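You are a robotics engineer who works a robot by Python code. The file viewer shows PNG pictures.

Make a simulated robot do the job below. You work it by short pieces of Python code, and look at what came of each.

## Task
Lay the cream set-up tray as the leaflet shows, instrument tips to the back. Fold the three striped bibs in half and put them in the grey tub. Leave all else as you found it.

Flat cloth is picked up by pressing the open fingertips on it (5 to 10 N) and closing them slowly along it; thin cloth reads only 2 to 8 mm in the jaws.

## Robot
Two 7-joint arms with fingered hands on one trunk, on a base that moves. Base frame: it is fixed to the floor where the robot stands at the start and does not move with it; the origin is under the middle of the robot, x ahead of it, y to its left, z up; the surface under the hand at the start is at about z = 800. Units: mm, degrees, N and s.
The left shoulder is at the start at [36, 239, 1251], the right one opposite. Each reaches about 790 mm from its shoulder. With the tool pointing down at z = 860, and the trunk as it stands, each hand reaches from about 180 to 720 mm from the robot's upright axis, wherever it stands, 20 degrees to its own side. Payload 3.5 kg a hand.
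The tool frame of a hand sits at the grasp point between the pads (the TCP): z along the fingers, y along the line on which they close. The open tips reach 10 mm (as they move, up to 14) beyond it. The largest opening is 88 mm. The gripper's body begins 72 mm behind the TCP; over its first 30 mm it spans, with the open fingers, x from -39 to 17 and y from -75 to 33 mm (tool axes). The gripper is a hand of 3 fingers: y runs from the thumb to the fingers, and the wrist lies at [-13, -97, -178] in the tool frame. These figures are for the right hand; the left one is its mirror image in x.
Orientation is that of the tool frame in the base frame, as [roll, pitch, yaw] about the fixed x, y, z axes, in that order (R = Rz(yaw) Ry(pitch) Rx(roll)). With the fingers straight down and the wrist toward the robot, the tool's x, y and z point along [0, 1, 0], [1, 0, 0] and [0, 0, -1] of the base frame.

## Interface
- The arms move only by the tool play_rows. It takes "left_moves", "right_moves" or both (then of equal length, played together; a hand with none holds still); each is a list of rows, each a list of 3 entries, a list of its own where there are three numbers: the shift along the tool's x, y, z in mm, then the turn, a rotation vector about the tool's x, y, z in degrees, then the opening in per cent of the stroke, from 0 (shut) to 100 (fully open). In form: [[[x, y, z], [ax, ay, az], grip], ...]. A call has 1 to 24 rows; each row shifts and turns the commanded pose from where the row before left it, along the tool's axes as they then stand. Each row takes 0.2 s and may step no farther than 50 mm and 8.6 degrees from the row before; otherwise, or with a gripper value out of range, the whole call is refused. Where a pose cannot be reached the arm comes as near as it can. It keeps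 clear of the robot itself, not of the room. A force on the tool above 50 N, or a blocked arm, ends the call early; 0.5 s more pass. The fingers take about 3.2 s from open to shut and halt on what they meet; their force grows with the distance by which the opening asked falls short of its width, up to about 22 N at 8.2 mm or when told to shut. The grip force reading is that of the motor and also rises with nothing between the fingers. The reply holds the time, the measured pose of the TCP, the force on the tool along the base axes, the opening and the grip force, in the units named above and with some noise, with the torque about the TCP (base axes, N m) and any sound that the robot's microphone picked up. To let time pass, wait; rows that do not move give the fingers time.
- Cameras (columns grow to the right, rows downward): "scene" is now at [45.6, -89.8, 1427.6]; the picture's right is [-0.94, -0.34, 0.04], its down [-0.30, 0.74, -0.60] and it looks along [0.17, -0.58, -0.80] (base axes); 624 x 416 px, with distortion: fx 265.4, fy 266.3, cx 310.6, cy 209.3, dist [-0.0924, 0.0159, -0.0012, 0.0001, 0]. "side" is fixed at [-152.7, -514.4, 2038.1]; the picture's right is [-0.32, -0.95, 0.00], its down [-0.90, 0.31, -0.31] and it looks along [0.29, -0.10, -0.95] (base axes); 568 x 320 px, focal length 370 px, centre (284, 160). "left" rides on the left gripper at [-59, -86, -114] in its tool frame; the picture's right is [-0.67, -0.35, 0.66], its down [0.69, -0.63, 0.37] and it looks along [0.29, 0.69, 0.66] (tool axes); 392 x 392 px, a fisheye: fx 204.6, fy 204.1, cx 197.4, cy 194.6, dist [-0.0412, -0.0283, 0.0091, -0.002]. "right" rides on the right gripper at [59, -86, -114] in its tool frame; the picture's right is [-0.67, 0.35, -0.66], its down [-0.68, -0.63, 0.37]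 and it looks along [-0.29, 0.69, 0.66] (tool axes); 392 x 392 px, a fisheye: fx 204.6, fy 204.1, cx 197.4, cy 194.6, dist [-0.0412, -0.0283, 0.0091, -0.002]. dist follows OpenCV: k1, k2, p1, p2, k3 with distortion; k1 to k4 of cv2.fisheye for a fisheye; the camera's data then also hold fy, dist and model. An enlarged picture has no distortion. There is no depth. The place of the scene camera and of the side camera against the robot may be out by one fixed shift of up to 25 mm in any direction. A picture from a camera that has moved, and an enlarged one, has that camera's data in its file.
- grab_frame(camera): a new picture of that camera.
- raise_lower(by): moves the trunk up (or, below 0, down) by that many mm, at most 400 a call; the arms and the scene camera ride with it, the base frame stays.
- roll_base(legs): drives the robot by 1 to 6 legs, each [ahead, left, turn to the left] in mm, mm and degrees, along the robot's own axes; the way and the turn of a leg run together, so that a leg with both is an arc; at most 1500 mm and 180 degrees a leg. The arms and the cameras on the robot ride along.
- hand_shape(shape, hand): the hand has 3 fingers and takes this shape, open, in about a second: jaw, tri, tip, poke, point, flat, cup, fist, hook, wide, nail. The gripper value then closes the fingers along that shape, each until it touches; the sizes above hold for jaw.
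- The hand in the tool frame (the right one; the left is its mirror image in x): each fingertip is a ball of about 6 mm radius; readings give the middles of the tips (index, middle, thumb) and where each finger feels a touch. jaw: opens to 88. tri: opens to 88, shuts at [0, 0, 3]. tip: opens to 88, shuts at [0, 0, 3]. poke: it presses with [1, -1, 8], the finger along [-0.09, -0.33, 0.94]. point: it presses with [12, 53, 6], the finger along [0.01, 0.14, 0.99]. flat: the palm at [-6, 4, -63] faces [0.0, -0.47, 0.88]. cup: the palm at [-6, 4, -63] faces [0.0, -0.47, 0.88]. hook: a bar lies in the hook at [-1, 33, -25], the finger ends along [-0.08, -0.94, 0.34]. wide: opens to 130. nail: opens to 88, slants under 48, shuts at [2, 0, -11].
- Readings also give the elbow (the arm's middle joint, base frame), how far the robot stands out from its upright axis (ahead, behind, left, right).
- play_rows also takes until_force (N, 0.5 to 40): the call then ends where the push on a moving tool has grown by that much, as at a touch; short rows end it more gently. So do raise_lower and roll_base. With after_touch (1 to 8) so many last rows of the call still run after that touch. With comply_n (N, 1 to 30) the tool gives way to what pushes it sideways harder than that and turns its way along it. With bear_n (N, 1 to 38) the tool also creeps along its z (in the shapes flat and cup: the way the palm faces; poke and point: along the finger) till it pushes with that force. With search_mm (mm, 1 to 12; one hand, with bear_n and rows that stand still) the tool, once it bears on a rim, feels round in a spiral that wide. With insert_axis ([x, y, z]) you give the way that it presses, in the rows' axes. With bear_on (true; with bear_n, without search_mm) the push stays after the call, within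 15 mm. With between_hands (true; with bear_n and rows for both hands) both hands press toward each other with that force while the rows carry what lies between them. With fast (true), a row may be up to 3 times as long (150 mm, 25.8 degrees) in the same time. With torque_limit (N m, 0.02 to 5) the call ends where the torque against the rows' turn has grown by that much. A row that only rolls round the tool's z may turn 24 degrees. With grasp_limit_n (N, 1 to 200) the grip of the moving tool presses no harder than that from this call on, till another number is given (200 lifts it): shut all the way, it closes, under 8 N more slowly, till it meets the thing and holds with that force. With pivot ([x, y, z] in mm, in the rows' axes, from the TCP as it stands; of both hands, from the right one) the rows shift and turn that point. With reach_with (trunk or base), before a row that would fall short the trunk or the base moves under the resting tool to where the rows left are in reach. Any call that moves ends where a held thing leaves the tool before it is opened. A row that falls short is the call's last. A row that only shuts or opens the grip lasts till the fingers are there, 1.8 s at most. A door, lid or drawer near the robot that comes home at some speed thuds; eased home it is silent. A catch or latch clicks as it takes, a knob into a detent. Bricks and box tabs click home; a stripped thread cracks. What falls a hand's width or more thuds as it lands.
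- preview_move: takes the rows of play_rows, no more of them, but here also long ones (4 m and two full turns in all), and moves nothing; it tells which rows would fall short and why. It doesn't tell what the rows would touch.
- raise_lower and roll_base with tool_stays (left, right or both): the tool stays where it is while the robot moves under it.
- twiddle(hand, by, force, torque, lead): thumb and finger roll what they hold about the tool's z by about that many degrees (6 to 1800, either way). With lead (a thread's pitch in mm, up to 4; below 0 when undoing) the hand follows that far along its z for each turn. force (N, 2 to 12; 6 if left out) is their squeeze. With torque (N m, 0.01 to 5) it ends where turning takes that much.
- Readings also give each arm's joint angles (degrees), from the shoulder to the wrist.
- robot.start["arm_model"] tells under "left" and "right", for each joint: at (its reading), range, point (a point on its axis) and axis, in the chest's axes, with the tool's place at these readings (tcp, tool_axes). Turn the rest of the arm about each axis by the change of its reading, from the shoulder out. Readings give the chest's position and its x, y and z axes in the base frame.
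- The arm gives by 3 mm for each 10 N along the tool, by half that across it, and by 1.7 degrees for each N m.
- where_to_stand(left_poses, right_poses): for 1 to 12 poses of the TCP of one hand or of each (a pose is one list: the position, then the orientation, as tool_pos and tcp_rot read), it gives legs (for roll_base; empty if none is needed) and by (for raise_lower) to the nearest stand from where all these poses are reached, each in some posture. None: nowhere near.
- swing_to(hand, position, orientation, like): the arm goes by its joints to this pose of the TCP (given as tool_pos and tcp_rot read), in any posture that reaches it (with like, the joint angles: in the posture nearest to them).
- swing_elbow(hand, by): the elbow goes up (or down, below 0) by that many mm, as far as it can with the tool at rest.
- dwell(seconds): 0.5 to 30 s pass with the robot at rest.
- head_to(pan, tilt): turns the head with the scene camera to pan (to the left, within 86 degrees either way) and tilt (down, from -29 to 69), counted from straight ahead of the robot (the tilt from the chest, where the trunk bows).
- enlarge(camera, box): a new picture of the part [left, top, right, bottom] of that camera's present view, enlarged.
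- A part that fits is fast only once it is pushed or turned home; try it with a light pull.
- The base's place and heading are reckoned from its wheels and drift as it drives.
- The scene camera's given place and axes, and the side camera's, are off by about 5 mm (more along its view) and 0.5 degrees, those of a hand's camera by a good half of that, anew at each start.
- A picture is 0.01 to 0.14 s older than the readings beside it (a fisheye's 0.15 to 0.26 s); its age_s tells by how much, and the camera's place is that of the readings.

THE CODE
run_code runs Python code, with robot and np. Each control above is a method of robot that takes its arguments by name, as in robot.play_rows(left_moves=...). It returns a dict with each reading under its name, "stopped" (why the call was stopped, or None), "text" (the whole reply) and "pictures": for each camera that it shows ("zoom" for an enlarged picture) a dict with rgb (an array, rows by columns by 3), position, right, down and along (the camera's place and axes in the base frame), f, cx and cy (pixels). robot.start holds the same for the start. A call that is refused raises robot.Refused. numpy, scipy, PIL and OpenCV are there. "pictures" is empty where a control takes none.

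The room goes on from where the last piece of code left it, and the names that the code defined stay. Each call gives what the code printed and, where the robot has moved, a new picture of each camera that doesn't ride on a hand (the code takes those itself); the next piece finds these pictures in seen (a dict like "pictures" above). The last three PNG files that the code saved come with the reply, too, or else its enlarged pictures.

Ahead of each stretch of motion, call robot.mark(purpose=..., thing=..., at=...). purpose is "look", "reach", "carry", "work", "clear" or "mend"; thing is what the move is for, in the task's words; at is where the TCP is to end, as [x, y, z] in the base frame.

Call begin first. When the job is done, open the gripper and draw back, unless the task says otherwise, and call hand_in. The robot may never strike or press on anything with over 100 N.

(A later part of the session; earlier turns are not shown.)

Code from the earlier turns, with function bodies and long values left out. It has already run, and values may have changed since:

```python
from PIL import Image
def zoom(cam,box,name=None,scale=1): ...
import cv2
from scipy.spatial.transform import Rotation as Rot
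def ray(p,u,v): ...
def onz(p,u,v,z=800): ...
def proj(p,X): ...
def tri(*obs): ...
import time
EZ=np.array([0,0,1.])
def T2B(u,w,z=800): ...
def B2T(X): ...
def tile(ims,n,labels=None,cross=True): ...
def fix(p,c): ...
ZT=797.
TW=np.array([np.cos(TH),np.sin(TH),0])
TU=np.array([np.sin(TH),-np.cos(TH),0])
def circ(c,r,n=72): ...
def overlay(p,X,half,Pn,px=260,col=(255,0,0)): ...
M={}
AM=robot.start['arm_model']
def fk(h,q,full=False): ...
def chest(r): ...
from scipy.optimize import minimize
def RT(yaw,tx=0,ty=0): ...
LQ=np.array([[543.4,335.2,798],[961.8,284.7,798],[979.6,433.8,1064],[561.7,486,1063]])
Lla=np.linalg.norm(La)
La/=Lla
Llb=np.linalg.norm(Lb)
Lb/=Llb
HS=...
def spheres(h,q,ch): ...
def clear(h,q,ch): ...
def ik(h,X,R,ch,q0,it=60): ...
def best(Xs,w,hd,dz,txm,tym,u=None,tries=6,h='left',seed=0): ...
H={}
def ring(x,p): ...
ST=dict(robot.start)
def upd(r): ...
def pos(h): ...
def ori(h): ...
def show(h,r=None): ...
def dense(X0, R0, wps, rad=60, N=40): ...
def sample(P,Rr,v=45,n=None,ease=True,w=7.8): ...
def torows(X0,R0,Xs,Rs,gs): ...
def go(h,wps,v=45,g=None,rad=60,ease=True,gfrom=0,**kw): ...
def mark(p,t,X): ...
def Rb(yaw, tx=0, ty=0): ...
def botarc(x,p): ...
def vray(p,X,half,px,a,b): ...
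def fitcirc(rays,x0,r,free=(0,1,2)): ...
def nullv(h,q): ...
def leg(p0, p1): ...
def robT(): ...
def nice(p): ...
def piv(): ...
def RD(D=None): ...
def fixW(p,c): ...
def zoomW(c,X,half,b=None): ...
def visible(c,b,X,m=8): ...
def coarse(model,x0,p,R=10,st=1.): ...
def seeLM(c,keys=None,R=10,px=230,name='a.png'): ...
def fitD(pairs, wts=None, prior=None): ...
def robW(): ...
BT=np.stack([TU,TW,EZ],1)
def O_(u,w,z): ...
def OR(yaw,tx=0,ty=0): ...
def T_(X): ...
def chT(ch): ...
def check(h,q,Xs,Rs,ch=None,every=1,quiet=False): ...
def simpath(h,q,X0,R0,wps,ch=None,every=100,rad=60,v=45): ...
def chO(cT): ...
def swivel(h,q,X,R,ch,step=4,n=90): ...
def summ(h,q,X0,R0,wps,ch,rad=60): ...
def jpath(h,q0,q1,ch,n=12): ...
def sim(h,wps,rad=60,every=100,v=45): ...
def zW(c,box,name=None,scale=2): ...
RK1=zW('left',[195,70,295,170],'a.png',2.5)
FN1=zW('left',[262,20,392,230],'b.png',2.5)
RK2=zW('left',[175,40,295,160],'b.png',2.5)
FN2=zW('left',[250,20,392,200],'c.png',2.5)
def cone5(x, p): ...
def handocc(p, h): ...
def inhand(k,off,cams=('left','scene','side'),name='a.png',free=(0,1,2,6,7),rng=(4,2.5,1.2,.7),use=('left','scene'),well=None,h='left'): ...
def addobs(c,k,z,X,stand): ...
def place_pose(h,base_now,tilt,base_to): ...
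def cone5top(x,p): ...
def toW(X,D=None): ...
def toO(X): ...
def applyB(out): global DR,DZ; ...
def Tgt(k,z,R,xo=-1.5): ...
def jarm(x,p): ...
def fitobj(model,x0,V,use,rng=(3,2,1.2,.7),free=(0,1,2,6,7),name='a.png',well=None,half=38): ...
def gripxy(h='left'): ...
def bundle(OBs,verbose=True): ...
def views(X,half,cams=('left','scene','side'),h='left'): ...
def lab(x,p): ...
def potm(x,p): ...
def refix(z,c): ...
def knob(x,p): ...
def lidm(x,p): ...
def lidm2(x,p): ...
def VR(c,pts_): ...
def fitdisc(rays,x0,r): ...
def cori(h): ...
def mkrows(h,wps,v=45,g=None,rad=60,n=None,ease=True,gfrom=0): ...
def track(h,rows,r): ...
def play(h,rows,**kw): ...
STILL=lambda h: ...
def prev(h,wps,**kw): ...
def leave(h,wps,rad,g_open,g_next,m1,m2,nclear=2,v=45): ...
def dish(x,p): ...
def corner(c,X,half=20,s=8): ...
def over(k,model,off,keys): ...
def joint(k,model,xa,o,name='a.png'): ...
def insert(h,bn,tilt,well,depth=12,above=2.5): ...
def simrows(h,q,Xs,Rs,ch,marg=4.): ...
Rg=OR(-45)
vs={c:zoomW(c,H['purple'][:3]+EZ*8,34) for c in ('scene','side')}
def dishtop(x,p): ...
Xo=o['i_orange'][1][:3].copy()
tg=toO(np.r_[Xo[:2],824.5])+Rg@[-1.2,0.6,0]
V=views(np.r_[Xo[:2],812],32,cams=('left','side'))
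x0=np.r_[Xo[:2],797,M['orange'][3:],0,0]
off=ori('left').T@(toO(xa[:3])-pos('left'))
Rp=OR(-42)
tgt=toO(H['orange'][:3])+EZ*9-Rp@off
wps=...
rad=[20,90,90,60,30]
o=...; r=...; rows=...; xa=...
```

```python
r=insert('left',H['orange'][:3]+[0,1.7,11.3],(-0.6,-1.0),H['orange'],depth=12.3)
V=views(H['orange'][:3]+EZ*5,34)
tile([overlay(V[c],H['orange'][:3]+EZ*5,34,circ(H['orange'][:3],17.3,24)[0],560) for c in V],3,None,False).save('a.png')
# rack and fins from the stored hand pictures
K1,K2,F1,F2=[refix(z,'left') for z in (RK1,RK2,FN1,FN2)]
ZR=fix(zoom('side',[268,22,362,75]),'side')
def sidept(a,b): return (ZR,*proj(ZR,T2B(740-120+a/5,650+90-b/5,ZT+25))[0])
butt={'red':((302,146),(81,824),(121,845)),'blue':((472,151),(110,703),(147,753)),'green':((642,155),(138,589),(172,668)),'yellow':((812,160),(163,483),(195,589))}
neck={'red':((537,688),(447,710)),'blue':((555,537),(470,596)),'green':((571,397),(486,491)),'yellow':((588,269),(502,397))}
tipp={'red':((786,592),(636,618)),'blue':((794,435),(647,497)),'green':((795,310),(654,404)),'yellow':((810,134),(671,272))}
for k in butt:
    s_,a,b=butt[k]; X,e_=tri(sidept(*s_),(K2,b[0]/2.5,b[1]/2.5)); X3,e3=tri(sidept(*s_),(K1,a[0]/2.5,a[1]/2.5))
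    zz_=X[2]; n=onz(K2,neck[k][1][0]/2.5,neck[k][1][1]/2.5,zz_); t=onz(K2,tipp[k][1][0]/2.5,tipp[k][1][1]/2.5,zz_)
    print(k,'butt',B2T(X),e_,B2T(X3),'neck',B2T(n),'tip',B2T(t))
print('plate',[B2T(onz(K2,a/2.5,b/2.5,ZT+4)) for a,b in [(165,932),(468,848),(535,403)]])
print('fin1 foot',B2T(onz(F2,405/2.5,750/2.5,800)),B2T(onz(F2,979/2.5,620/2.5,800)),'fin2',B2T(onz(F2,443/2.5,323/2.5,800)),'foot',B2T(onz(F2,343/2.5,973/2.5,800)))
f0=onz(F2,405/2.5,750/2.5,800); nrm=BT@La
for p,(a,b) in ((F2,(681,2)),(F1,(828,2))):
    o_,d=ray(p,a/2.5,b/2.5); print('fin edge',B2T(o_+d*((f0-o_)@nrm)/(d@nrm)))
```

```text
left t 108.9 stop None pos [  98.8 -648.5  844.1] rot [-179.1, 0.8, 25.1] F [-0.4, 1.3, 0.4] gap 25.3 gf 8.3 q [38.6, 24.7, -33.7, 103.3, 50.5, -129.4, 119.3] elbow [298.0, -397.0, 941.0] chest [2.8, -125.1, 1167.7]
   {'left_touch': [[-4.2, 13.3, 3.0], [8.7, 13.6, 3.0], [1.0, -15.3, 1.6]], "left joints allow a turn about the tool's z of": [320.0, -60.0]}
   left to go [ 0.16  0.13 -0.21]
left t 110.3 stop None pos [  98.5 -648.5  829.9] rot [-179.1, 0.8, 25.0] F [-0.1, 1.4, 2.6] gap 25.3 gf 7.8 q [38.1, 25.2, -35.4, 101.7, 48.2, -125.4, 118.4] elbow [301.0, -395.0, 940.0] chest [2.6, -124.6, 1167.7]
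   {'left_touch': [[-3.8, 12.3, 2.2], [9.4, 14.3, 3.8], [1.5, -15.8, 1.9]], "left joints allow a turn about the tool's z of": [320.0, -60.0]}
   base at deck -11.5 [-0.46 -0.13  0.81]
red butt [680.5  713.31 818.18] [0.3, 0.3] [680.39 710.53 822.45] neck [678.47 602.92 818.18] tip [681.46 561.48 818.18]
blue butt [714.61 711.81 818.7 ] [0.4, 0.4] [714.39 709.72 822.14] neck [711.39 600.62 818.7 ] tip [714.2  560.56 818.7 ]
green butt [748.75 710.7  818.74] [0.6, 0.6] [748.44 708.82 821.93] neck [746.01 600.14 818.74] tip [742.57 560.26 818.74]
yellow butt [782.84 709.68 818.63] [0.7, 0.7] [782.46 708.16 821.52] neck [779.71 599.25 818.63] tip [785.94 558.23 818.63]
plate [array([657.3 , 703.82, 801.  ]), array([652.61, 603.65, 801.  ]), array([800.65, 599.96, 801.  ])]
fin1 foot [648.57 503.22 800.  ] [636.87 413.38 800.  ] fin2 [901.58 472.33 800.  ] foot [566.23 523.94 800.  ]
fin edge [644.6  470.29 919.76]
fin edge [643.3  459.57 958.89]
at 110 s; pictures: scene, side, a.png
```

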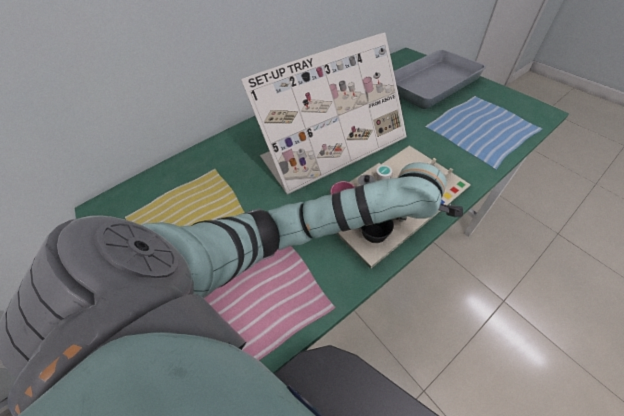

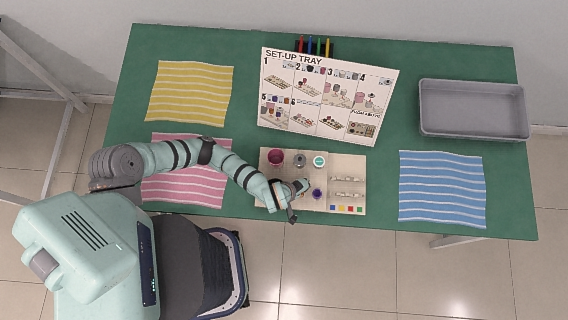

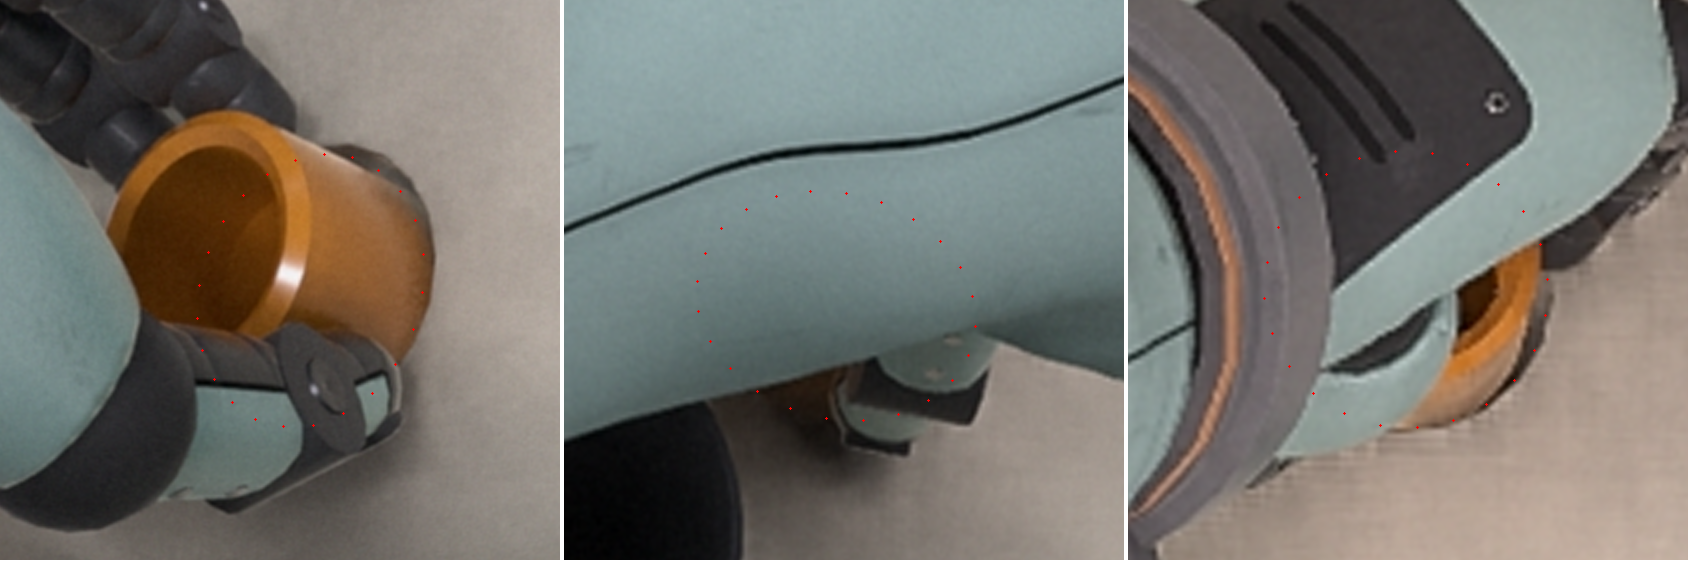

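```python
def drawarm(z,h,name,scale=2.5):
    Pp,rad,X,R=spheres(h,np.array(ST[h+'_joint angles']),chT(chest(ST))); Pw=np.array([T2B(*p) for p in Pp])
    im=cv2.resize(np.asarray(z['rgb']).astype(np.uint8),None,fx=scale,fy=scale,interpolation=cv2.INTER_CUBIC)
    for X,r_ in zip(Pw,rad):
        d=X-z['position']; d/=np.linalg.norm(d); e1=np.cross(d,[1,0,0]); e1/=np.linalg.norm(e1); e2=np.cross(d,e1); a=np.linspace(0,6.283,48)[:,None]
        cv2.polylines(im,[(proj(z,X+r_*(np.cos(a)*e1+np.sin(a)*e2))*scale).astype(np.int32)],True,(255,0,0),1)
    Image.fromarray(im).save(name)
drawarm(zW('side',[80,115,320,250]),'left','a.png'); drawarm(zW('scene',[150,130,480,350]),'left','b.png',2.2)
zW('side',[110,180,260,265],'c.png',2.5);
```

```text
at 110 s; pictures: a.png, b.png, c.png
```

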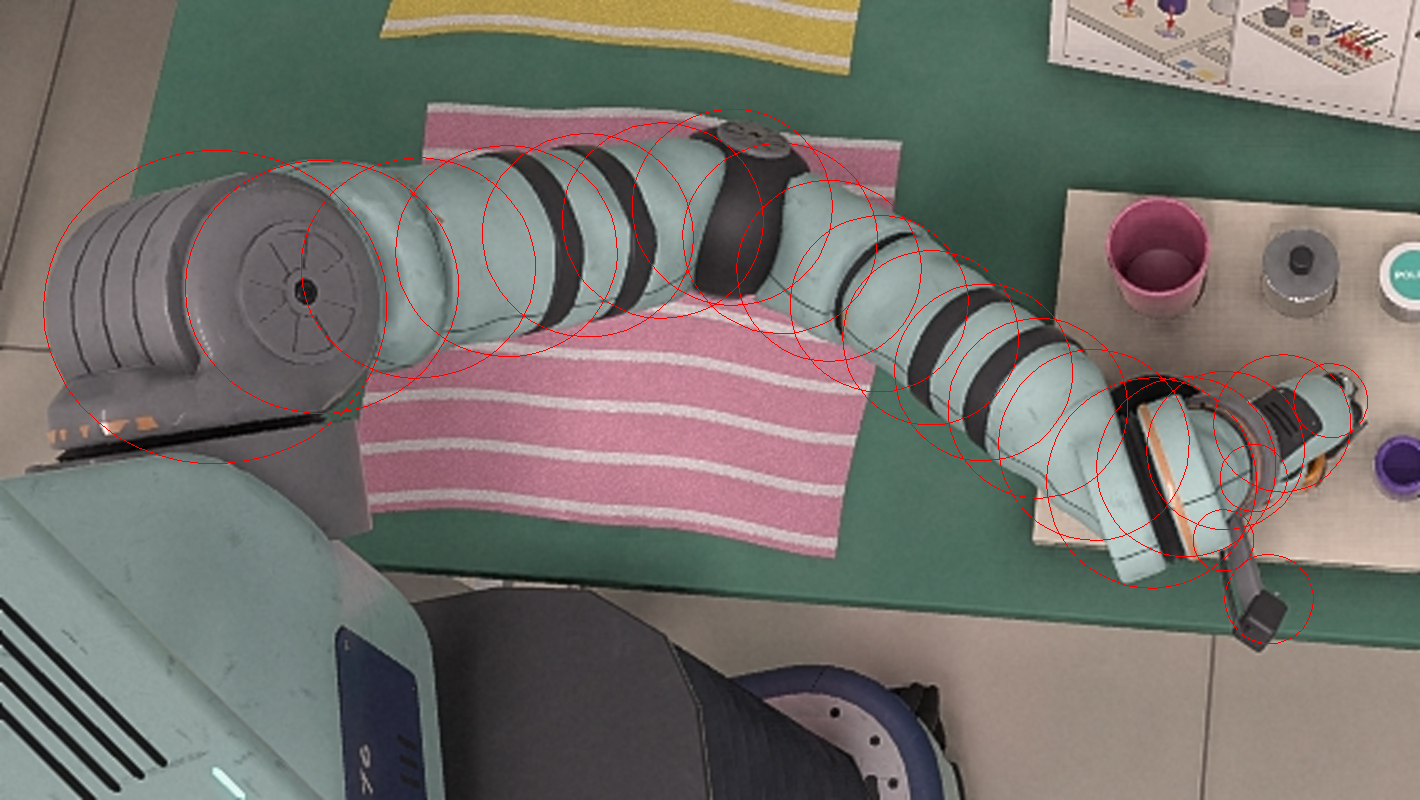

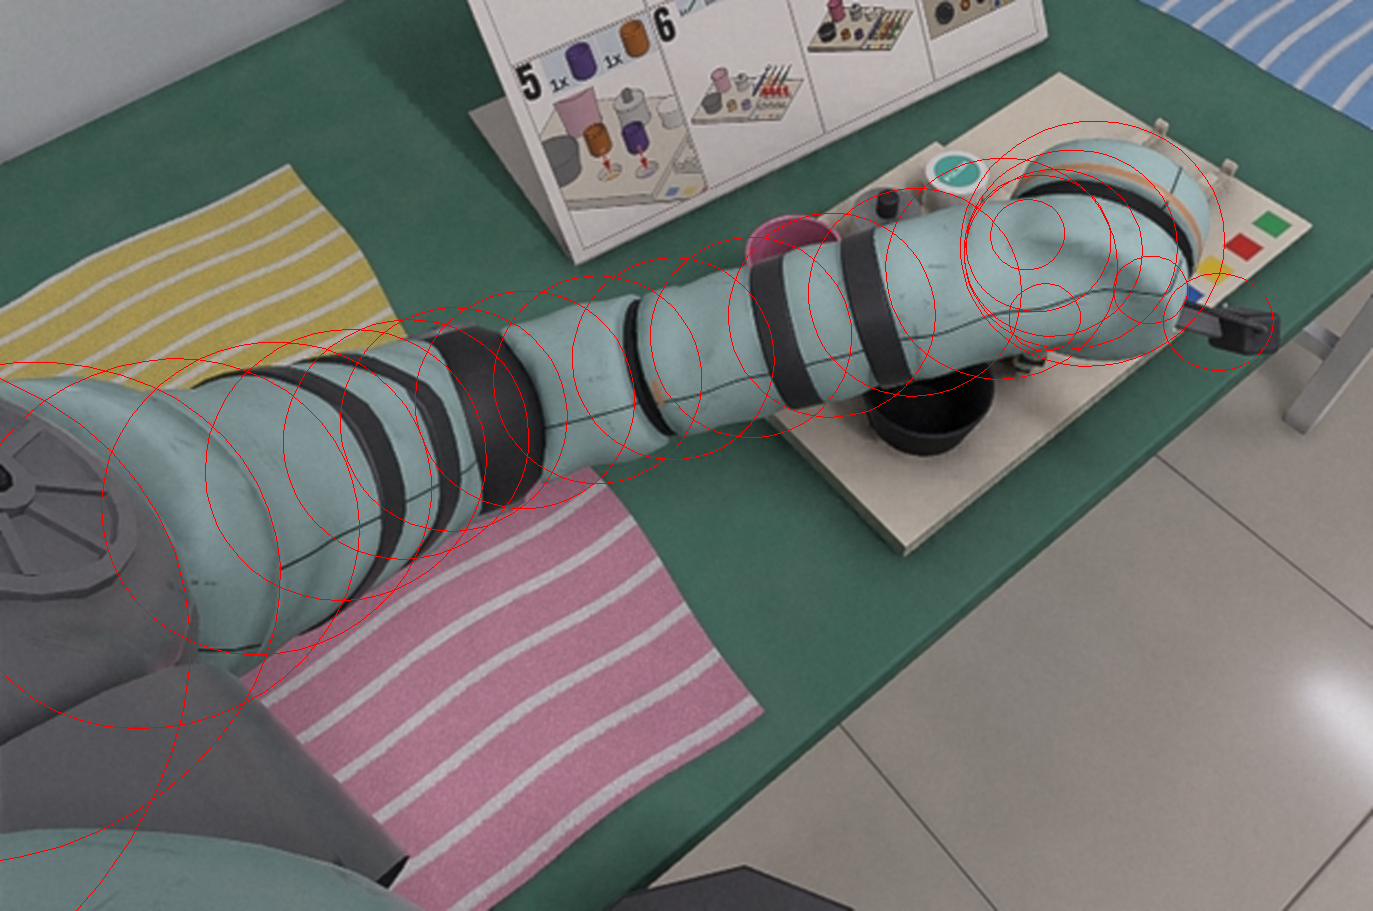

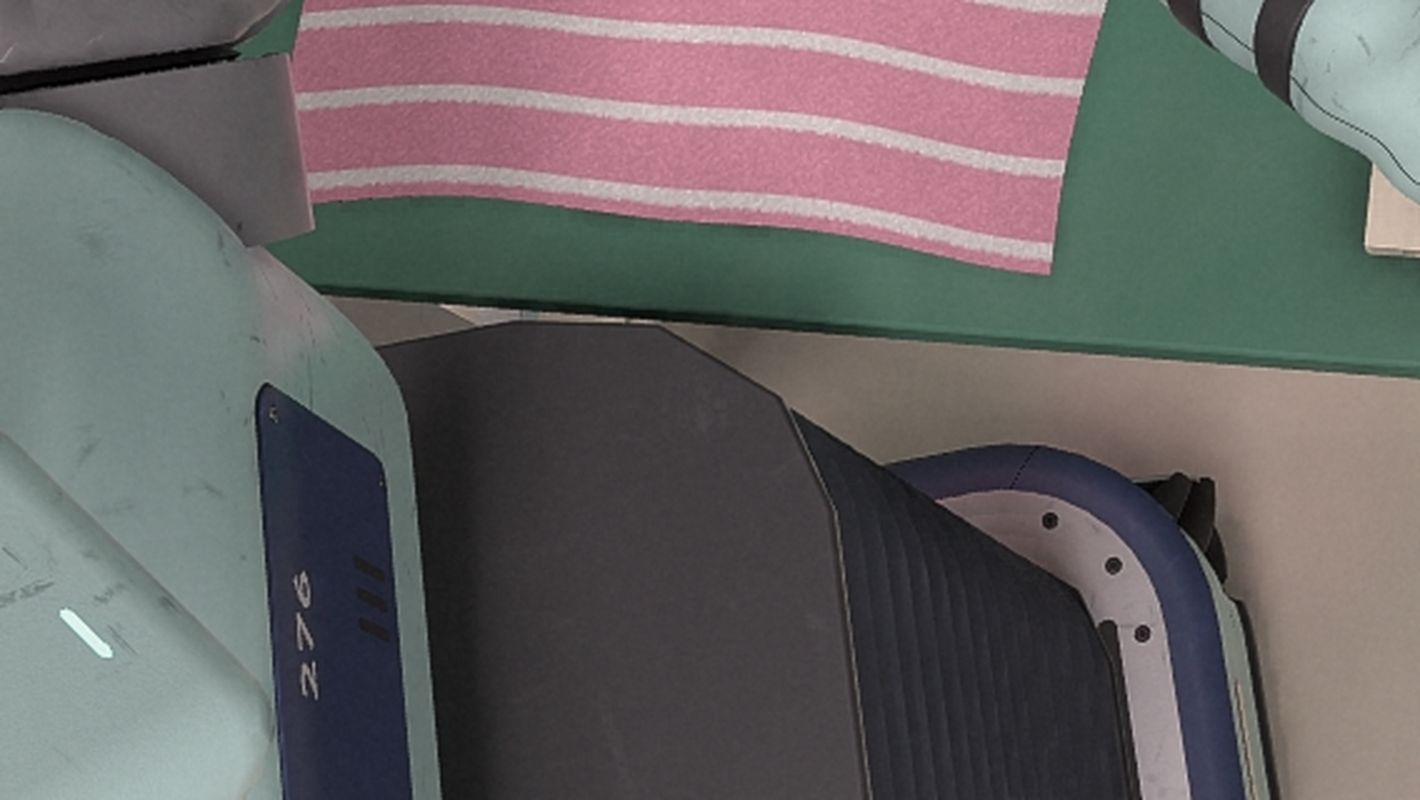

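```python
zc=zW('side',[110,180,260,265]); zs2=zW('scene',[150,130,480,350])
print('plate corner',[B2T(v) if i==0 else v for i,v in enumerate(tri((zc,780/2.5,400/2.5),(zs2,745/2.2,868/2.2)))])
for zz_ in (905,925):
    print(zz_,[B2T(onz(zc,a/2.5,b/2.5,zz_)).round() for a,b in [(380,347),(515,322),(660,325),(780,400),(835,510)]])
print(robW())
def spheres(h,q,ch):
    X,R,Ps,As,Fr=fk(h,q,True); c,Rc=ch
    S,E,Wr=Ps[1],Ps[3],Ps[5]; sg=1 if h=='left' else -1
    a3=(Ps[2]-S); a3/=np.linalg.norm(a3); a5=(Wr-Ps[4]); a5/=np.linalg.norm(a5)
    U=S+a3*np.array([0,50,100,150,200,250])[:,None]; F=Wr-a5*np.array([235,200,165,130,95,60,30,0])[:,None]
    P=np.r_[U,[E],F,X+(HS[:,:3]*[sg,1,1])@R.T]
    rad=np.r_[[62,55,47,44,43,42,43],[39,37,37,37,37,38,44,50],HS[:,3]]
    return c+P@Rc.T,rad,c+Rc@X,Rc@R
HS=np.array([[6,-12,-85,34],[10,-50,-120,38],[12,-75,-150,44],[-63,-92,-121,20],[-25,-85,-135,14],[2,22,-55,19],[0,-36,-55,17]],float)
def tripts(a,b,c,n=14):
    return np.array([np.array(a)*i/n+np.array(b)*j/n+np.array(c)*(n-i-j)/n for i in range(n+1) for j in range(n+1-i)])
FIN=np.r_[tripts((648.6,504,800),(625,326,800),(641.5,448,1003),30),tripts((902,473,800),(878,296,800),(895,417,1003),12)]
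from scipy.spatial import cKDTree
FT=cKDTree(FIN)
def dleaf(P):
    d=P-LQ[0]; a=np.clip(d@La,0,Lla); b=np.clip(d@Lb,0,Llb)
    return np.minimum(np.linalg.norm(d-a[:,None]*La-b[:,None]*Lb,axis=1)-2,FT.query(P)[0]-2)
drawarm(zW('side',[80,115,320,250]),'left','a.png')
def chestT(u,w,hd,dz):
    xs=np.interp(-dz,[-131,0,80,150,200,250,300],[-20,-12,9.5,30,48,75,130]); pt=np.interp(-dz,[-131,0,80,150,200,250,300],[1,2.8,6.9,10.7,14,19,29])
    a=np.radians(hd+90); Rb_=Rot.from_euler('z',a).as_matrix()
    return np.array([u,w,0])+Rb_@np.array([xs,-4,1248+dz]), Rb_@Rot.from_euler('y',pt,degrees=True).as_matrix()
def best(Xs,w,hd,dz,txm,tym,u=None,tries=3,h='left',seed=0,j4=20):
    rng=np.random.default_rng(seed); out=None
    for k in range(tries):
        q0=np.array([25,70,0,48,-44,28,76])+rng.normal(size=7)*[10,5,15,5,20,10,20]*(k>0)
        u0=430 if u is None else u
        q0,_=ik(h,Xs,RT(-91.6,txm*.9,tym*.9),chestT(u0,w,hd,dz),q0)
        def eq(x):
            P,rad,X,R=spheres(h,x[:7],chestT(x[7]*5,w,hd,dz)); return np.r_[(X-Xs)/5,np.degrees(Rot.from_matrix(R@RI(x[8],x[9]).T).as_rotvec())]
        bn=[tuple(l) for l in AM[h]['lim']+[5,-5]]; bn[3]=(j4,140)
        bn+=[(30,140) if u is None else (u/5,u/5+.01),tuple(sorted((0,txm))),tuple(sorted((0,tym))),(-100,100)]
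        s=minimize(lambda x:-x[10],np.r_[q0,u0/5,txm*.9,tym*.9,0],method='SLSQP',bounds=bn,constraints=[dict(type='eq',fun=eq),dict(type='ineq',fun=lambda x:clear(h,x[:7],chestT(x[7]*5,w,hd,dz))/2-x[10])],options=dict(maxiter=60))
        if np.abs(eq(s.x)).max()<.1 and (out is None or s.x[10]>out[10]): out=s.x
    return out
def RI(tx,ty,yaw=-91.6): return RT(yaw,tx,ty)   # roll about the handle first, then lean about the closing line
t0=time.time()
for hd,w in ((-75,-195),(-88,-178)):
  for dz in (-150,-200,-240):
    for txm,tym in ((-15,30),(-25,30),(-35,30),(-25,45)):
        x=best(np.array([781.3,657,821.5]),w,hd,dz,txm,tym,tries=2)
        if x is None: print(hd,dz,txm,tym,None); continue
        Pp,rad,X,R=spheres('left',x[:7],chestT(x[7]*5,w,hd,dz))
        print(hd,dz,txm,tym,'clear %.0f'%(x[10]*2),'u %.0f'%(x[7]*5),x[:7].round(),x[8:10].round(),'S',Pp[0].round(),'E',Pp[6].round(),'W',Pp[14].round())
print(time.time()-t0)
```

```text
plate corner [array([389.32, -41.04, 906.67]), [0.2, 0.2]]
905 [array([256., -34., 905.]), array([299., -23., 905.]), array([346., -20., 905.]), array([389., -41., 905.]), array([412., -75., 905.])]
925 [array([264., -36., 925.]), array([306., -25., 925.]), array([352., -23., 925.]), array([394., -43., 925.]), array([417., -76., 925.])]
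[ 257.81 -195.67  -74.52]
-75 -150 -15 30 clear -19 u 496 [ 21.  66.  15.  42. -95.  50.  82.] [-15.  28.] S [ 507.   55. 1091.] E [510. 336. 980.] W [644. 589. 954.]
-75 -150 -25 30 clear -6 u 471 [ 22.  71.  -7.  40. -47.  36.  65.] [-25.  30.] S [ 482.   55. 1091.] E [485. 341. 994.] W [624. 583. 926.]
-75 -150 -35 30 clear 1 u 473 [ 21.  69.  -8.  36. -28.  39.  48.] [-33.  30.] S [ 484.   55. 1091.] E [487. 338. 985.] W [610. 584. 903.]
-75 -150 -25 45 clear 0 u 447 [ 21.  70. -11.  47. -36.  19.  60.] [-25.  39.] S [ 458.   55. 1091.] E [460. 339. 989.] W [629. 560. 913.]
-75 -200 -15 30 clear -0 u 443 [ 24.  72.   8.  49. -95.  45.  96.] [-15.  30.] S [ 473.   59. 1039.] E [475. 350. 956.] W [644. 583. 951.]
-75 -200 -25 30 clear 15 u 426 [ 25.  74.  -1.  47. -64.  34.  83.] [-25.  30.] S [ 455.   59. 1039.] E [458. 351. 959.] W [624. 583. 926.]
-75 -200 -35 30 clear 17 u 443 [ 24.  73.   2.  40. -57.  45.  73.] [-30.  24.] S [ 472.   59. 1039.] E [475. 350. 956.] W [613. 600. 919.]
-75 -200 -25 45 clear 16 u 423 [ 25.  74.  -2.  47. -64.  33.  84.] [-25.  31.] S [ 452.   59. 1039.] E [455. 351. 959.] W [624. 581. 925.]
-75 -240 -15 30 clear 14 u 414 [  28.   74.   15.   54. -106.   51.  102.] [-15.  30.] S [464.  65. 996.] E [467. 358. 922.] W [644. 583. 951.]
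-75 -240 -25 30 clear 27 u 408 [ 28.  77.   7.  46. -75.  47.  89.] [-25.  24.] S [459.  65. 996.] E [462. 361. 934.] W [621. 600. 932.]
-75 -240 -35 30 clear 27 u 409 [ 29.  79.   2.  45. -67.  46.  87.] [-26.  23.] S [459.  65. 996.] E [463. 362. 940.] W [619. 603. 931.]
-75 -240 -25 45 clear 27 u 408 [ 28.  77.   7.  46. -75.  47.  89.] [-25.  24.] S [459.  65. 996.] E [462. 361. 934.] W [621. 600. 932.]
-88 -150 -15 30 clear -11 u 419 [  1.  71.  19.  46. -79.  37.  88.] [-15.  30.] S [ 479.   63. 1091.] E [482. 350. 997.] W [644. 583. 951.]
-88 -150 -25 30 clear 3 u 409 [  1.  70.  14.  43. -49.  33.  69.] [-25.  30.] S [ 469.   63. 1091.] E [472. 349. 992.] W [624. 583. 926.]
-88 -150 -35 30 clear 8 u 408 [  1.  69.  13.  41. -36.  33.  58.] [-30.  30.] S [ 468.   63. 1091.] E [471. 347. 987.] W [616. 584. 913.]
-88 -150 -25 45 clear 6 u 393 [  1.  70.  11.  47. -44.  22.  68.] [-25.  36.] S [ 454.   63. 1091.] E [456. 348. 989.] W [627. 568. 918.]
-88 -200 -15 30 clear 3 u 389 [  2.  72.  29.  51. -95.  44.  98.] [-15.  30.] S [ 467.   64. 1039.] E [470. 355. 957.] W [644. 583. 951.]
-88 -200 -25 30 clear 19 u 374 [  2.  73.  22.  47. -66.  35.  85.] [-25.  29.] S [ 452.   64. 1039.] E [455. 355. 958.] W [623. 586. 927.]
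-88 -200 -35 30 clear 20 u 391 [  2.  73.  24.  41. -58.  45.  75.] [-29.  24.] S [ 469.   64. 1039.] E [472. 355. 957.] W [614. 602. 922.]
-88 -200 -25 45 clear 19 u 374 [  2.  73.  22.  47. -66.  35.  85.] [-25.  29.] S [ 452.   64. 1039.] E [455. 355. 958.] W [623. 586. 927.]
-88 -240 -15 30 clear 14 u 366 [   5.   74.   38.   54. -105.   51.  102.] [-15.  30.] S [466.  64. 996.] E [468. 358. 923.] W [644. 583. 951.]
-88 -240 -25 30 clear 27 u 360 [  3.  76.  32.  46. -75.  47.  89.] [-25.  24.] S [460.  64. 996.] E [462. 360. 933.] W [621. 599. 932.]
-88 -240 -35 30 clear 27 u 361 [  2.  78.  29.  45. -68.  46.  87.] [-26.  23.] S [460.  64. 996.] E [463. 361. 940.] W [619. 602. 931.]
-88 -240 -25 45 clear 27 u 360 [  3.  76.  32.  46. -75.  47.  89.] [-25.  24.] S [460.  64. 996.] E [462. 360. 933.] W [621. 599. 932.]
12.896781206130981
at 110 s; pictures: a.png
```

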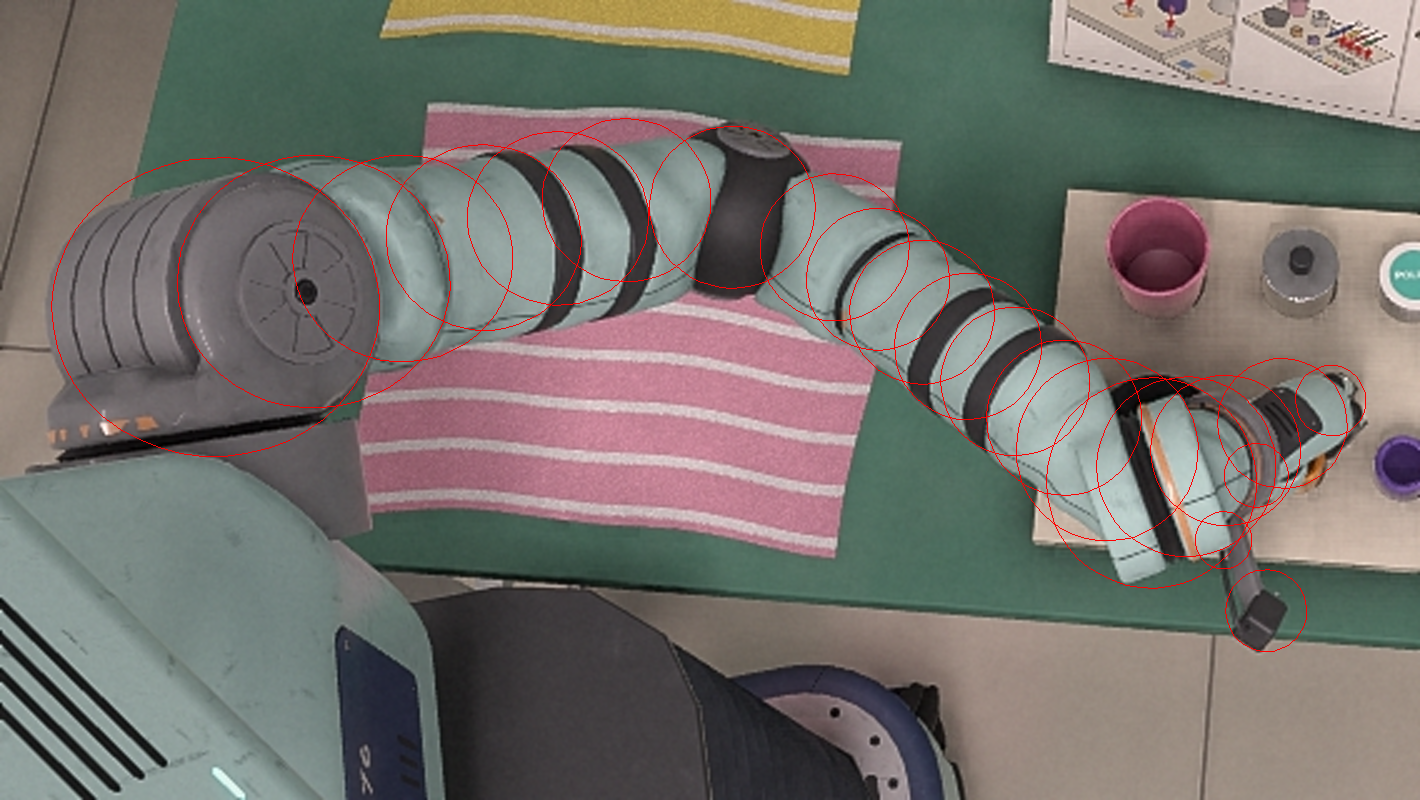

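```python
def family(h,X,R,cT,n=14,seed=0):
    rng=np.random.default_rng(seed); fams=[]; lim=AM[h]['lim']
    for k in range(n):
        q,e=ik(h,X,R,cT,rng.uniform(lim[:,0]*.7,lim[:,1]*.7),100)
        if e>.5: continue
        if any(np.abs(f-q).max(1).min()<8 for f in fams): continue
        sr=simrows.__defaults__; simrows.__defaults__=(0,)
        fams.append(swivel(h,q,X,R,cT,step=5,n=70)); simrows.__defaults__=sr
    return fams
def showfam(X,R,cT,step=8):
    for f in family('left',X,R,cT):
        print(' family')
        for q in list(f[::step])+[f[-1]]:
            Pp,rad,_,_=spheres('left',q,cT); print('   ',q.round(),'E',Pp[6].round(),'leaf %.0f low %.0f'%((dleaf(Pp)-rad).min(),(Pp[:15,2]-rad[:15]-ZT).min()))
cB=chestT(425,-190,-75,-220)
for nm,X,R in [('green place',(913,127,822),RT(90,0,25)),('blue place',(823,127,822),RT(90,0,25)),('yellow pick',(781.3,657,821.5),RI(-25,26))]:
    print(nm); showfam(np.array(X,float),R,cB)
```

```text
green place
 family
    [ 123.   35. -146.   56.  -48.  121.  -56.] E [ 754.  170. 1118.] leaf 82 low 141
    [ 114.   43. -119.   56.  -72.  127.  -47.] E [ 741.  212. 1089.] leaf 82 low 141
    [103.  46. -93.  56. -98. 139. -45.] E [ 732.  234. 1049.] leaf 82 low 141
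    [  93.   45.  -72.   56. -125.  155.  -53.] E [ 728.  240. 1011.] leaf 82 low 141
    [  91.   44.  -67.   56. -135.  162.  -58.] E [ 727.  240. 1001.] leaf 82 low 141
 family
    [ 123.    3.  147.   56.  -70. -145. -169.] E [ 781.   44. 1082.] leaf 82 low 141
    [ 118.   -2.  131.   56.  -42. -163. -157.] E [ 782.   28. 1054.] leaf 82 low 141
    [ 118.   -2.  131.   56.  -42. -163. -157.] E [ 782.   28. 1054.] leaf 82 low 141
blue place
 family
    [  72.   56.  -46.   89. -137.  163.  -40.] E [657. 301. 955.] leaf 49 low 115
    [  81.   61.  -61.   89. -112.  142.  -27.] E [658. 309. 997.] leaf 61 low 141
    [ 96.  64. -85.  89. -91. 124. -23.] E [ 665.  306. 1053.] leaf 79 low 141
    [ 114.   62. -112.   89.  -72.  110.  -26.] E [ 677.  284. 1111.] leaf 79 low 141
    [ 129.   54. -138.   89.  -51.  100.  -35.] E [ 696.  238. 1163.] leaf 79 low 141
    [ 132.   50. -144.   88.  -46.   98.  -38.] E [ 702.  223. 1173.] leaf 79 low 141
 family
    [ 118.  -18.  118.   89.   -7.  162. -148.] E [ 764.  -47. 1031.] leaf 79 low 141
    [ 126.  -13.  133.   89.    4.  139. -124.] E [ 766.  -35. 1076.] leaf 79 low 141
    [ 132.   -6.  145.   88.    6.  126. -109.] E [ 765.  -16. 1113.] leaf 79 low 141
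 family
    [ 133.   -5.  146.   88.  -86. -125.  160.] E [ 764.  -15. 1116.] leaf 79 low 142
    [ 124.  -15.  128.   89.  -61. -146.  166.] E [ 765.  -40. 1061.] leaf 79 low 142
    [ 120.  -17.  123.   89.  -52. -154.  171.] E [ 764.  -44. 1044.] leaf 79 low 141
yellow pick
 family
    [  50.   48.   70.   51. -163.   84.   67.] E [572. 317. 880.] leaf -40 low 31
    [  38.   54.   51.   50. -136.   72.   80.] E [523. 330. 878.] leaf -27 low 29
    [  29.   63.   31.   50. -109.   57.   89.] E [482. 345. 900.] leaf 11 low 52
    [ 23.  73.  11.  49. -79.  44.  90.] E [459. 358. 935.] leaf 25 low 83
    [ 23.  82.  -9.  49. -48.  35.  82.] E [453. 366. 971.] leaf 23 low 83
    [ 28.  89. -30.  50. -18.  31.  69.] E [ 458.  369. 1000.] leaf 15 low 83
    [ 40.  94. -54.  50.   7.  32.  55.] E [ 469.  370. 1023.] leaf 5 low 83
    [ 58.  96. -82.  51.  26.  34.  43.] E [ 483.  369. 1042.] leaf -6 low 83
    [  77.   95. -112.   51.   41.   39.   34.] E [ 500.  367. 1056.] leaf -19 low 83
    [  90.   92. -135.   50.   53.   44.   28.] E [ 517.  364. 1066.] leaf -30 low 83
 family
    [  96.   62.  146.   50.  -22.  -82. -111.] E [ 633.  328. 1036.] leaf -36 low 83
    [ 86.  53. 126.  50.   4. -91. -96.] E [648. 315. 990.] leaf -29 low 83
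    [ 72.  47. 105.  51.  31. -95. -81.] E [638. 308. 936.] leaf -38 low 83
    [ 57.  46.  81.  51.  55. -90. -68.] E [598. 311. 891.] leaf -35 low 43
    [ 42.  52.  57.  50.  78. -76. -61.] E [539. 325. 876.] leaf -33 low 27
    [ 30.  62.  33.  50. 100. -59. -60.] E [486. 344. 896.] leaf 9 low 48
    [ 23.  73.  11.  49. 125. -44. -68.] E [459. 358. 936.] leaf 25 low 83
    [ 23.  83. -10.  49. 153. -35. -81.] E [453. 366. 974.] leaf 22 low 83
    [ 25.  86. -18.  49. 163. -33. -87.] E [455. 368. 986.] leaf 20 low 83
 family
    [  96.   90. -146.   50.  -96.  -47. -130.] E [ 528.  362. 1071.] leaf -32 low 83
    [  80.   94. -117.   51. -116.  -40. -127.] E [ 503.  367. 1059.] leaf -21 low 83
    [  61.   96.  -87.   51. -134.  -35. -121.] E [ 485.  369. 1044.] leaf -8 low 83
    [  43.   94.  -59.   51. -153.  -32. -111.] E [ 471.  370. 1027.] leaf 3 low 83
    [  37.   93.  -49.   50. -162.  -31. -107.] E [ 466.  370. 1019.] leaf 7 low 83
at 110 s; pictures: none, as the robot has not moved
```

```python
def brot(a,t):
    K=np.array([[0,-a[2],a[1]],[a[2],0,-a[0]],[-a[1],a[0],0]]); return np.eye(3)+np.sin(t)[:,None,None]*K+(1-np.cos(t))[:,None,None]*(K@K)
def bfk(h,Q,cT):
    m=AM[h]; n=len(Q); R=np.broadcast_to(cT[1],(n,3,3)); t=np.broadcast_to(cT[0],(n,3)); Ps=[];As=[]
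    for i in range(7):
        Ps.append(R@m['P'][i]+t); As.append(R@m['A'][i]); Ri=brot(m['A'][i],np.radians(Q[:,i]-m['q0'][i]))
        t=np.einsum('nij,nj->ni',R,m['P'][i]-Ri@m['P'][i])+t; R=R@Ri
    return R@np.array(m['tcp'])+t,R@m['R0'],np.stack(Ps,1),np.stack(As,1)
FING=np.array([[2,18,2,13],[2,30,-25,16],[0,-18,2,9],[0,-26,-25,12]],float)
def bspheres(h,Q,cT,extra):
    X,R,Ps,As=bfk(h,Q,cT); S,E,Wr=Ps[:,1],Ps[:,3],Ps[:,5]; sg=1 if h=='left' else -1
    a3=Ps[:,2]-S; a3/=np.linalg.norm(a3,axis=1)[:,None]; a5=Wr-Ps[:,4]; a5/=np.linalg.norm(a5,axis=1)[:,None]
    T=np.r_[HS,extra]
    Pp=np.concatenate([S[:,None]+a3[:,None]*np.array([0,50,100,150,200,250])[None,:,None],E[:,None],Wr[:,None]-a5[:,None]*np.array([235,200,165,130,95,60,30,0])[None,:,None],X[:,None]+np.einsum('nij,kj->nki',R,T[:,:3]*[sg,1,1])],1)
    return Pp,np.r_[[62,55,47,44,43,42,43],[39,37,37,37,37,38,44,50],T[:,3]],X,R,Ps,As
CYL=[(623,199,29,875),(630,96,38,850),(703,202,23,862),(769,202,21,841),(709,94,17,836),(769,94,17,836)]
BOX=[((563,37,790),(802,251,816)),((802,37,790),(935,251,806)),((810,96,790),(930,160,824)),((650,555,790),(803,715,825)),((563,300,790),(985,526,801)),((1130,330,790),(1520,590,890))]
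def dobs(Pp,cT=None,h='left'):
    sh=Pp.shape[:-1]; P=Pp.reshape(-1,3); ds=[dleaf(P),748-P[:,1]]
    def box(lo,hi):
        d=np.maximum(np.array(lo)-P,P-np.array(hi)); return np.linalg.norm(np.maximum(d,0),axis=1)+np.minimum(d.max(1),0)
    ds.append(box((0,0,760),(1503,740,799)))
    for lo,hi in BOX: ds.append(box(lo,hi))
    for u,w,r_,z in CYL:
        a=np.hypot(P[:,0]-u,P[:,1]-w)-r_; b=P[:,2]-z; ds.append(np.hypot(np.maximum(a,0),np.maximum(b,0))+np.minimum(np.maximum(a,b),0))
    return np.min(ds,0).reshape(sh)
def dself(Pp,cT):
    P=(Pp-cT[0])@cT[1]
    def box(lo,hi):
        d=np.maximum(np.array(lo)-P,P-np.array(hi)); return np.linalg.norm(np.maximum(d,0),axis=-1)+np.minimum(d.max(-1),0)
    return np.minimum(np.minimum(box((-130,-150,-300),(110,150,70)),box((-80,-90,70),(130,90,260))),box((-190,-165,-900),(170,165,-255)))
def instr(ty,tipfwd=100):
    a=Rot.from_euler('y',ty,degrees=True).as_matrix().T@[1,0,0]
    return np.array([np.r_[np.array([2,0,2.])+a*s,7] for s in (54,28,-28,-55,-78,-tipfwd)])
def plan(h,q0,Xg,Rg,cT,qhint,mids=(),extra=FING,N=22,marg=22,wq=0.,lim_m=10,verbose=True,wcart=1.):
    lim=AM[h]['lim']; keys=np.array([q0,*mids,qhint],float); dd=np.r_[0,np.cumsum(np.linalg.norm(np.diff(keys,axis=0),axis=1))]
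    Q0=np.stack([np.interp(np.linspace(0,dd[-1],N+1),dd,keys[:,j]) for j in range(7)],1)
    def resb(Qs):   # Qs: B x (N+1) x 7
        B_=len(Qs); Qm=np.concatenate([Qs,(Qs[:,1:]+Qs[:,:-1])/2],1); n=Qm.shape[1]
        Pp,rad,X,R,Ps,As=bspheres(h,Qm.reshape(-1,7),cT,extra)
        c=(dobs(Pp)-rad).reshape(B_,n,-1); cs=(dself(Pp[:,6:],cT)-rad[6:]).reshape(B_,n,-1)
        X=X.reshape(B_,n,3); R=R.reshape(B_,n,3,3)
        J=np.concatenate([np.cross(As,X.reshape(-1,1,3)-Ps),200*As],2).reshape(B_,n,7,6)[:,N+1:]
        dq=Qs[:,1:]-Qs[:,:-1]
        JJ=np.einsum('bnki,bnkj->bnij',J,J)+1e-3*np.eye(6); y=np.linalg.solve(JJ,np.einsum('bnki,bnk->bni',J,dq)[...,None])[...,0]
        nul=dq-np.einsum('bnki,bni->bnk',J,y)
        Xk=X[:,:N+1]; Rk=R[:,:N+1]; dR=(Rk[:,1:]-Rk[:,:-1]).reshape(B_,N,9)*57.3/1.414
        eR=Rot.from_matrix(Rk[:,-1]@Rg.T).as_rotvec()*57.3
        r=[dq*.10,np.diff(dq,axis=1)*.35,nul*3,np.diff(Xk,axis=1)*.03*wcart,np.diff(Xk,2,axis=1)*.10*wcart,dR*.15*wcart,
           np.maximum(marg-c,0)*.45,np.maximum(25-cs,0)*.2,np.maximum(lim_m-np.minimum(Qs-lim[:,0],lim[:,1]-Qs),0)*.8,np.maximum(25-Qs[...,3],0),(Xk[:,-1]-Xg)*8,eR*20,(Qs[:,-1]-qhint)*wq]
        return np.concatenate([a.reshape(B_,-1) for a in r],1)
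    full=lambda x:np.r_[[Q0[0]],x.reshape(N,7)]
    def jac(x):
        E_=np.eye(len(x))*.02; Qs=np.array([full(x)]+[full(x+e) for e in E_]); r=resb(Qs); return ((r[1:]-r[0])/.02).T
    x=Q0[1:].ravel().copy(); lam=1.; f=resb(full(x)[None])[0]
    for it in range(70):
        Jm=jac(x); A=Jm.T@Jm; g=Jm.T@f; okk=False
        for _ in range(8):
            dx=-np.linalg.solve(A+lam*np.eye(len(x)),g); f2=resb(full(x+dx)[None])[0]
            if f2@f2<f@f: okk=True; break
            lam*=4
        if not okk: break
        imp=1-(f2@f2)/(f@f); x=x+dx; f=f2; lam=max(lam/4,1e-3)
        if imp<4e-4 and it>10: break
    Q=full(x)
    if verbose: print('cost %.0f it %d'%(f@f,it)); report(h,Q,cT,extra,3)
    return Q
def report(h,Q,cT,extra=FING,every=3):
    Pp,rad,X,R,_,_=bspheres(h,Q,cT,extra); c=dobs(Pp)-rad; cs=dself(Pp[:,6:],cT)-rad[6:]; lim=AM[h]['lim']
    for i in range(len(Q)):
        if every and (i%every==0 or i==len(Q)-1): print(' ',i,'tcp',X[i].round(),'yaw %.0f'%np.degrees(np.arctan2(-R[i,0,1],R[i,1,1])),'z',R[i,:,2].round(1),'q',Q[i].round(),'E',Pp[i,6].round(),'clr %.0f(#%d) self %.0f'%(c[i].min(),c[i].argmin(),cs[i].min()))
    i,j=np.unravel_index(c.argmin(),c.shape)
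    print('  min clearance %.0f (knot %d, sphere %d), arm %.0f, self %.0f, joint margin %.0f, TCP way %.0f'%(c.min(),i,j,c[:,:15].min(),cs.min(),np.minimum(Q-lim[:,0],lim[:,1]-Q).min(),np.linalg.norm(np.diff(X,axis=0),axis=1).sum()))
t0=time.time()
Xpick=np.array([781.3,657,821.5])+[-8,0,28]; Rpick=RI(-25,26)
qy,_=ik('left',Xpick,Rpick,cB,[23,78,0,49,-63,39,86]); print(qy)
ex=np.r_[FING,instr(26)]
Qy=plan('left',qy,np.array([853,127,822+32.]),RT(90,0,26),cB,[100,62,-92,80,-88,125,-25],mids=[[-30,75,10,110,-60,30,110],[20,85,-30,125,-70,70,40]],extra=ex,N=24)
print(time.time()-t0)
```

```text
[ 18.24  81.98   2.76  52.26 -61.39  38.8   90.15]
cost 29779 it 45
  0 tcp [773. 657. 849.] yaw -92 z [ 0.4  0.4 -0.8] q [ 18.  82.   3.  52. -61.  39.  90.] E [442. 365. 973.] clr 6(#24) self 343
  3 tcp [557. 454. 722.] yaw -180 z [ 0.3  0.4 -0.9] q [-48.  79.  37.  98. -87.  71.  22.] E [ 292.  322. 1033.] clr -32(#21) self 340
  6 tcp [490. 349. 681.] yaw 169 z [ 0.1  0.6 -0.8] q [ -60.   77.   31.  129. -129.   65.   65.] E [ 267.  304. 1053.] clr -30(#15) self 272
  9 tcp [701. 303. 723.] yaw -152 z [ 0.   0.5 -0.9] q [  -2.   84.    1.  125. -127.   74.  109.] E [392. 359. 982.] clr -30(#15) self 255
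  12 tcp [ 870.   38. 1044.] yaw -159 z [ 0.6  0.1 -0.8] q [  75.   58.  -14.  130. -131.   96.  137.] E [650. 314. 987.] clr 57(#6) self 138
  15 tcp [ 823. -181. 1071.] yaw 151 z [ 0.6 -0.3 -0.7] q [  97.   31.  -30.  117. -116.   90.  110.] E [ 762.  179. 1023.] clr 99(#4) self 72
  18 tcp [ 812. -231.  938.] yaw 115 z [ 0.3 -0.5 -0.8] q [ 89.  21. -46. 101. -99.  93.  64.] E [767. 137. 961.] clr 64(#5) self 136
  21 tcp [ 837. -120.  860.] yaw 95 z [-0.  -0.5 -0.9] q [ 89.  32. -59.  87. -92. 115.  20.] E [753. 186. 974.] clr 52(#31) self 229
  24 tcp [853. 127. 854.] yaw 90 z [ 0.  -0.4 -0.9] q [ 97.  60. -79.  80. -99. 137. -31.] E [ 682.  292. 1051.] clr 16(#22) self 273
  min clearance -51 (knot 4, sphere 15), arm 10, self 61, joint margin 2, TCP way 2056
28.371981143951416
at 110 s; pictures: none, as the robot has not moved
```

```python
def seedpath(h,q0,wps,cT,n=24):
    X0,R0,_,_=bfk(h,np.array([q0],float),cT); Pp,Rr,_=dense(X0[0],R0[0],wps,60); Xs,Rs=sample(Pp,Rr,n=n*3,ease=False)
    return simrows(h,q0,Xs,Rs,cT,6)[2::3]
wp=[((600,640,880),RI(-25,26)),((470,560,900),RT(-100,-20,20)),((450,380,910),RT(-135,-10,20)),((540,220,925),RT(-180,0,20)),((700,140,920),RT(-225,0,26)),((840,127,890),RT(-270,0,26)),((853,127,854),RT(-270,0,26))]
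Qs_=seedpath('left',qy,wp,cB); report('left',np.r_[[qy],Qs_],cB,ex,2)
Qy=plan('left',qy,np.array([853,127,822+32.]),RT(90,0,26),cB,Qs_[-1],mids=Qs_[:-1],extra=ex,N=24)
```

```text
0 tcp [773. 657. 849.] yaw -92 z [ 0.4  0.4 -0.8] q [ 18.  82.   3.  52. -61.  39.  90.] E [442. 365. 973.] clr 6(#24) self 343
  2 tcp [662. 646. 869.] yaw -92 z [ 0.4  0.4 -0.8] q [-21.  80.  36.  66. -55.  41.  85.] E [343. 345. 992.] clr 26(#24) self 349
  4 tcp [556. 613. 887.] yaw -94 z [ 0.4  0.4 -0.8] q [-42.  70.  57.  73. -56.  56.  77.] E [ 270.  306. 1003.] clr 70(#24) self 331
  6 tcp [475. 542. 900.] yaw -103 z [ 0.4  0.3 -0.9] q [-56.  60.  67.  81. -57.  74.  66.] E [ 216.  258. 1026.] clr 84(#24) self 298
  8 tcp [458. 449. 906.] yaw -122 z [ 0.4  0.2 -0.9] q [-60.  52.  73.  96. -66.  90.  54.] E [ 187.  220. 1028.] clr 63(#23) self 272
  10 tcp [465. 361. 912.] yaw -141 z [ 0.4  0.1 -0.9] q [-60.  47.  78. 112. -74. 103.  47.] E [ 175.  199. 1020.] clr 33(#26) self 257
  12 tcp [500. 291. 918.] yaw -160 z [ 0.4  0.1 -0.9] q [-60.  50.  80. 125. -74. 106.  44.] E [ 183.  214. 1027.] clr 68(#26) self 258
  14 tcp [544. 229. 923.] yaw -179 z [ 0.3  0.  -0.9] q [-57.  62.  81. 135. -73. 104.  46.] E [ 219.  262. 1038.] clr 35(#26) self 192
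  16 tcp [606. 187. 923.] yaw 161 z [ 0.4 -0.1 -0.9] q [-50.  81.  74. 134. -67.  97.  44.] E [ 300.  324. 1060.] clr 35(#22) self 162
  18 tcp [676. 154. 920.] yaw 142 z [ 0.3 -0.3 -0.9] q [-46. 105.  66. 124. -59.  92.  30.] E [ 411.  350. 1109.] clr 38(#29) self 168
  20 tcp [740. 137. 911.] yaw 122 z [ 0.2 -0.4 -0.9] q [-49. 127.  63. 108. -55.  98.   7.] E [ 520.  329. 1144.] clr 41(#29) self 205
  22 tcp [800. 131. 898.] yaw 102 z [ 0.1 -0.4 -0.9] q [-61. 146.  73.  87. -69. 118. -19.] E [ 611.  291. 1129.] clr 49(#30) self 257
  24 tcp [853. 127. 854.] yaw 90 z [ 0.  -0.4 -0.9] q [-66. 163.  70.  66. -80. 130. -43.] E [ 678.  238. 1099.] clr 16(#22) self 224
  min clearance 6 (knot 0, sphere 24), arm 27, self 161, joint margin -16, TCP way 1028
cost 758 it 12
  0 tcp [773. 657. 849.] yaw -92 z [ 0.4  0.4 -0.8] q [ 18.  82.   3.  52. -61.  39.  90.] E [442. 365. 973.] clr 6(#24) self 343
  3 tcp [701. 624. 919.] yaw -107 z [ 0.6  0.4 -0.7] q [-12.  80.  37.  63. -55.  54.  71.] E [363. 351. 984.] clr 54(#31) self 350
  6 tcp [599. 567. 956.] yaw -122 z [ 0.7  0.4 -0.7] q [-33.  68.  63.  76. -57.  72.  57.] E [280. 310. 979.] clr 48(#15) self 332
  9 tcp [510. 494. 988.] yaw -135 z [ 0.7  0.3 -0.6] q [-46.  56.  79.  88. -59.  89.  43.] E [216. 254. 987.] clr 29(#23) self 294
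  12 tcp [ 490.  420. 1014.] yaw -151 z [ 0.8  0.2 -0.6] q [-52.  51.  86.  97. -60. 103.  30.] E [ 193.  227. 1001.] clr 24(#26) self 275
  15 tcp [ 541.  355. 1023.] yaw -175 z [ 0.8  0.  -0.6] q [-52.  59.  87. 105. -62. 112.  16.] E [ 216.  258. 1020.] clr 68(#24) self 298
  18 tcp [ 618.  300. 1017.] yaw 157 z [ 0.7 -0.2 -0.6] q [-50.  78.  82. 107. -65. 117.   1.] E [ 285.  316. 1055.] clr 28(#18) self 266
  21 tcp [715. 245. 979.] yaw 124 z [ 0.5 -0.5 -0.7] q [-51. 108.  73.  99. -68. 120. -19.] E [ 426.  349. 1118.] clr 31(#18) self 259
  24 tcp [853. 127. 854.] yaw 90 z [ 0.  -0.4 -0.9] q [-64. 163.  66.  66. -76. 129. -43.] E [ 679.  234. 1106.] clr 16(#22) self 221
  min clearance 6 (knot 0, sphere 24), arm 27, self 221, joint margin -16, TCP way 953
at 110 s; pictures: none, as the robot has not moved
```

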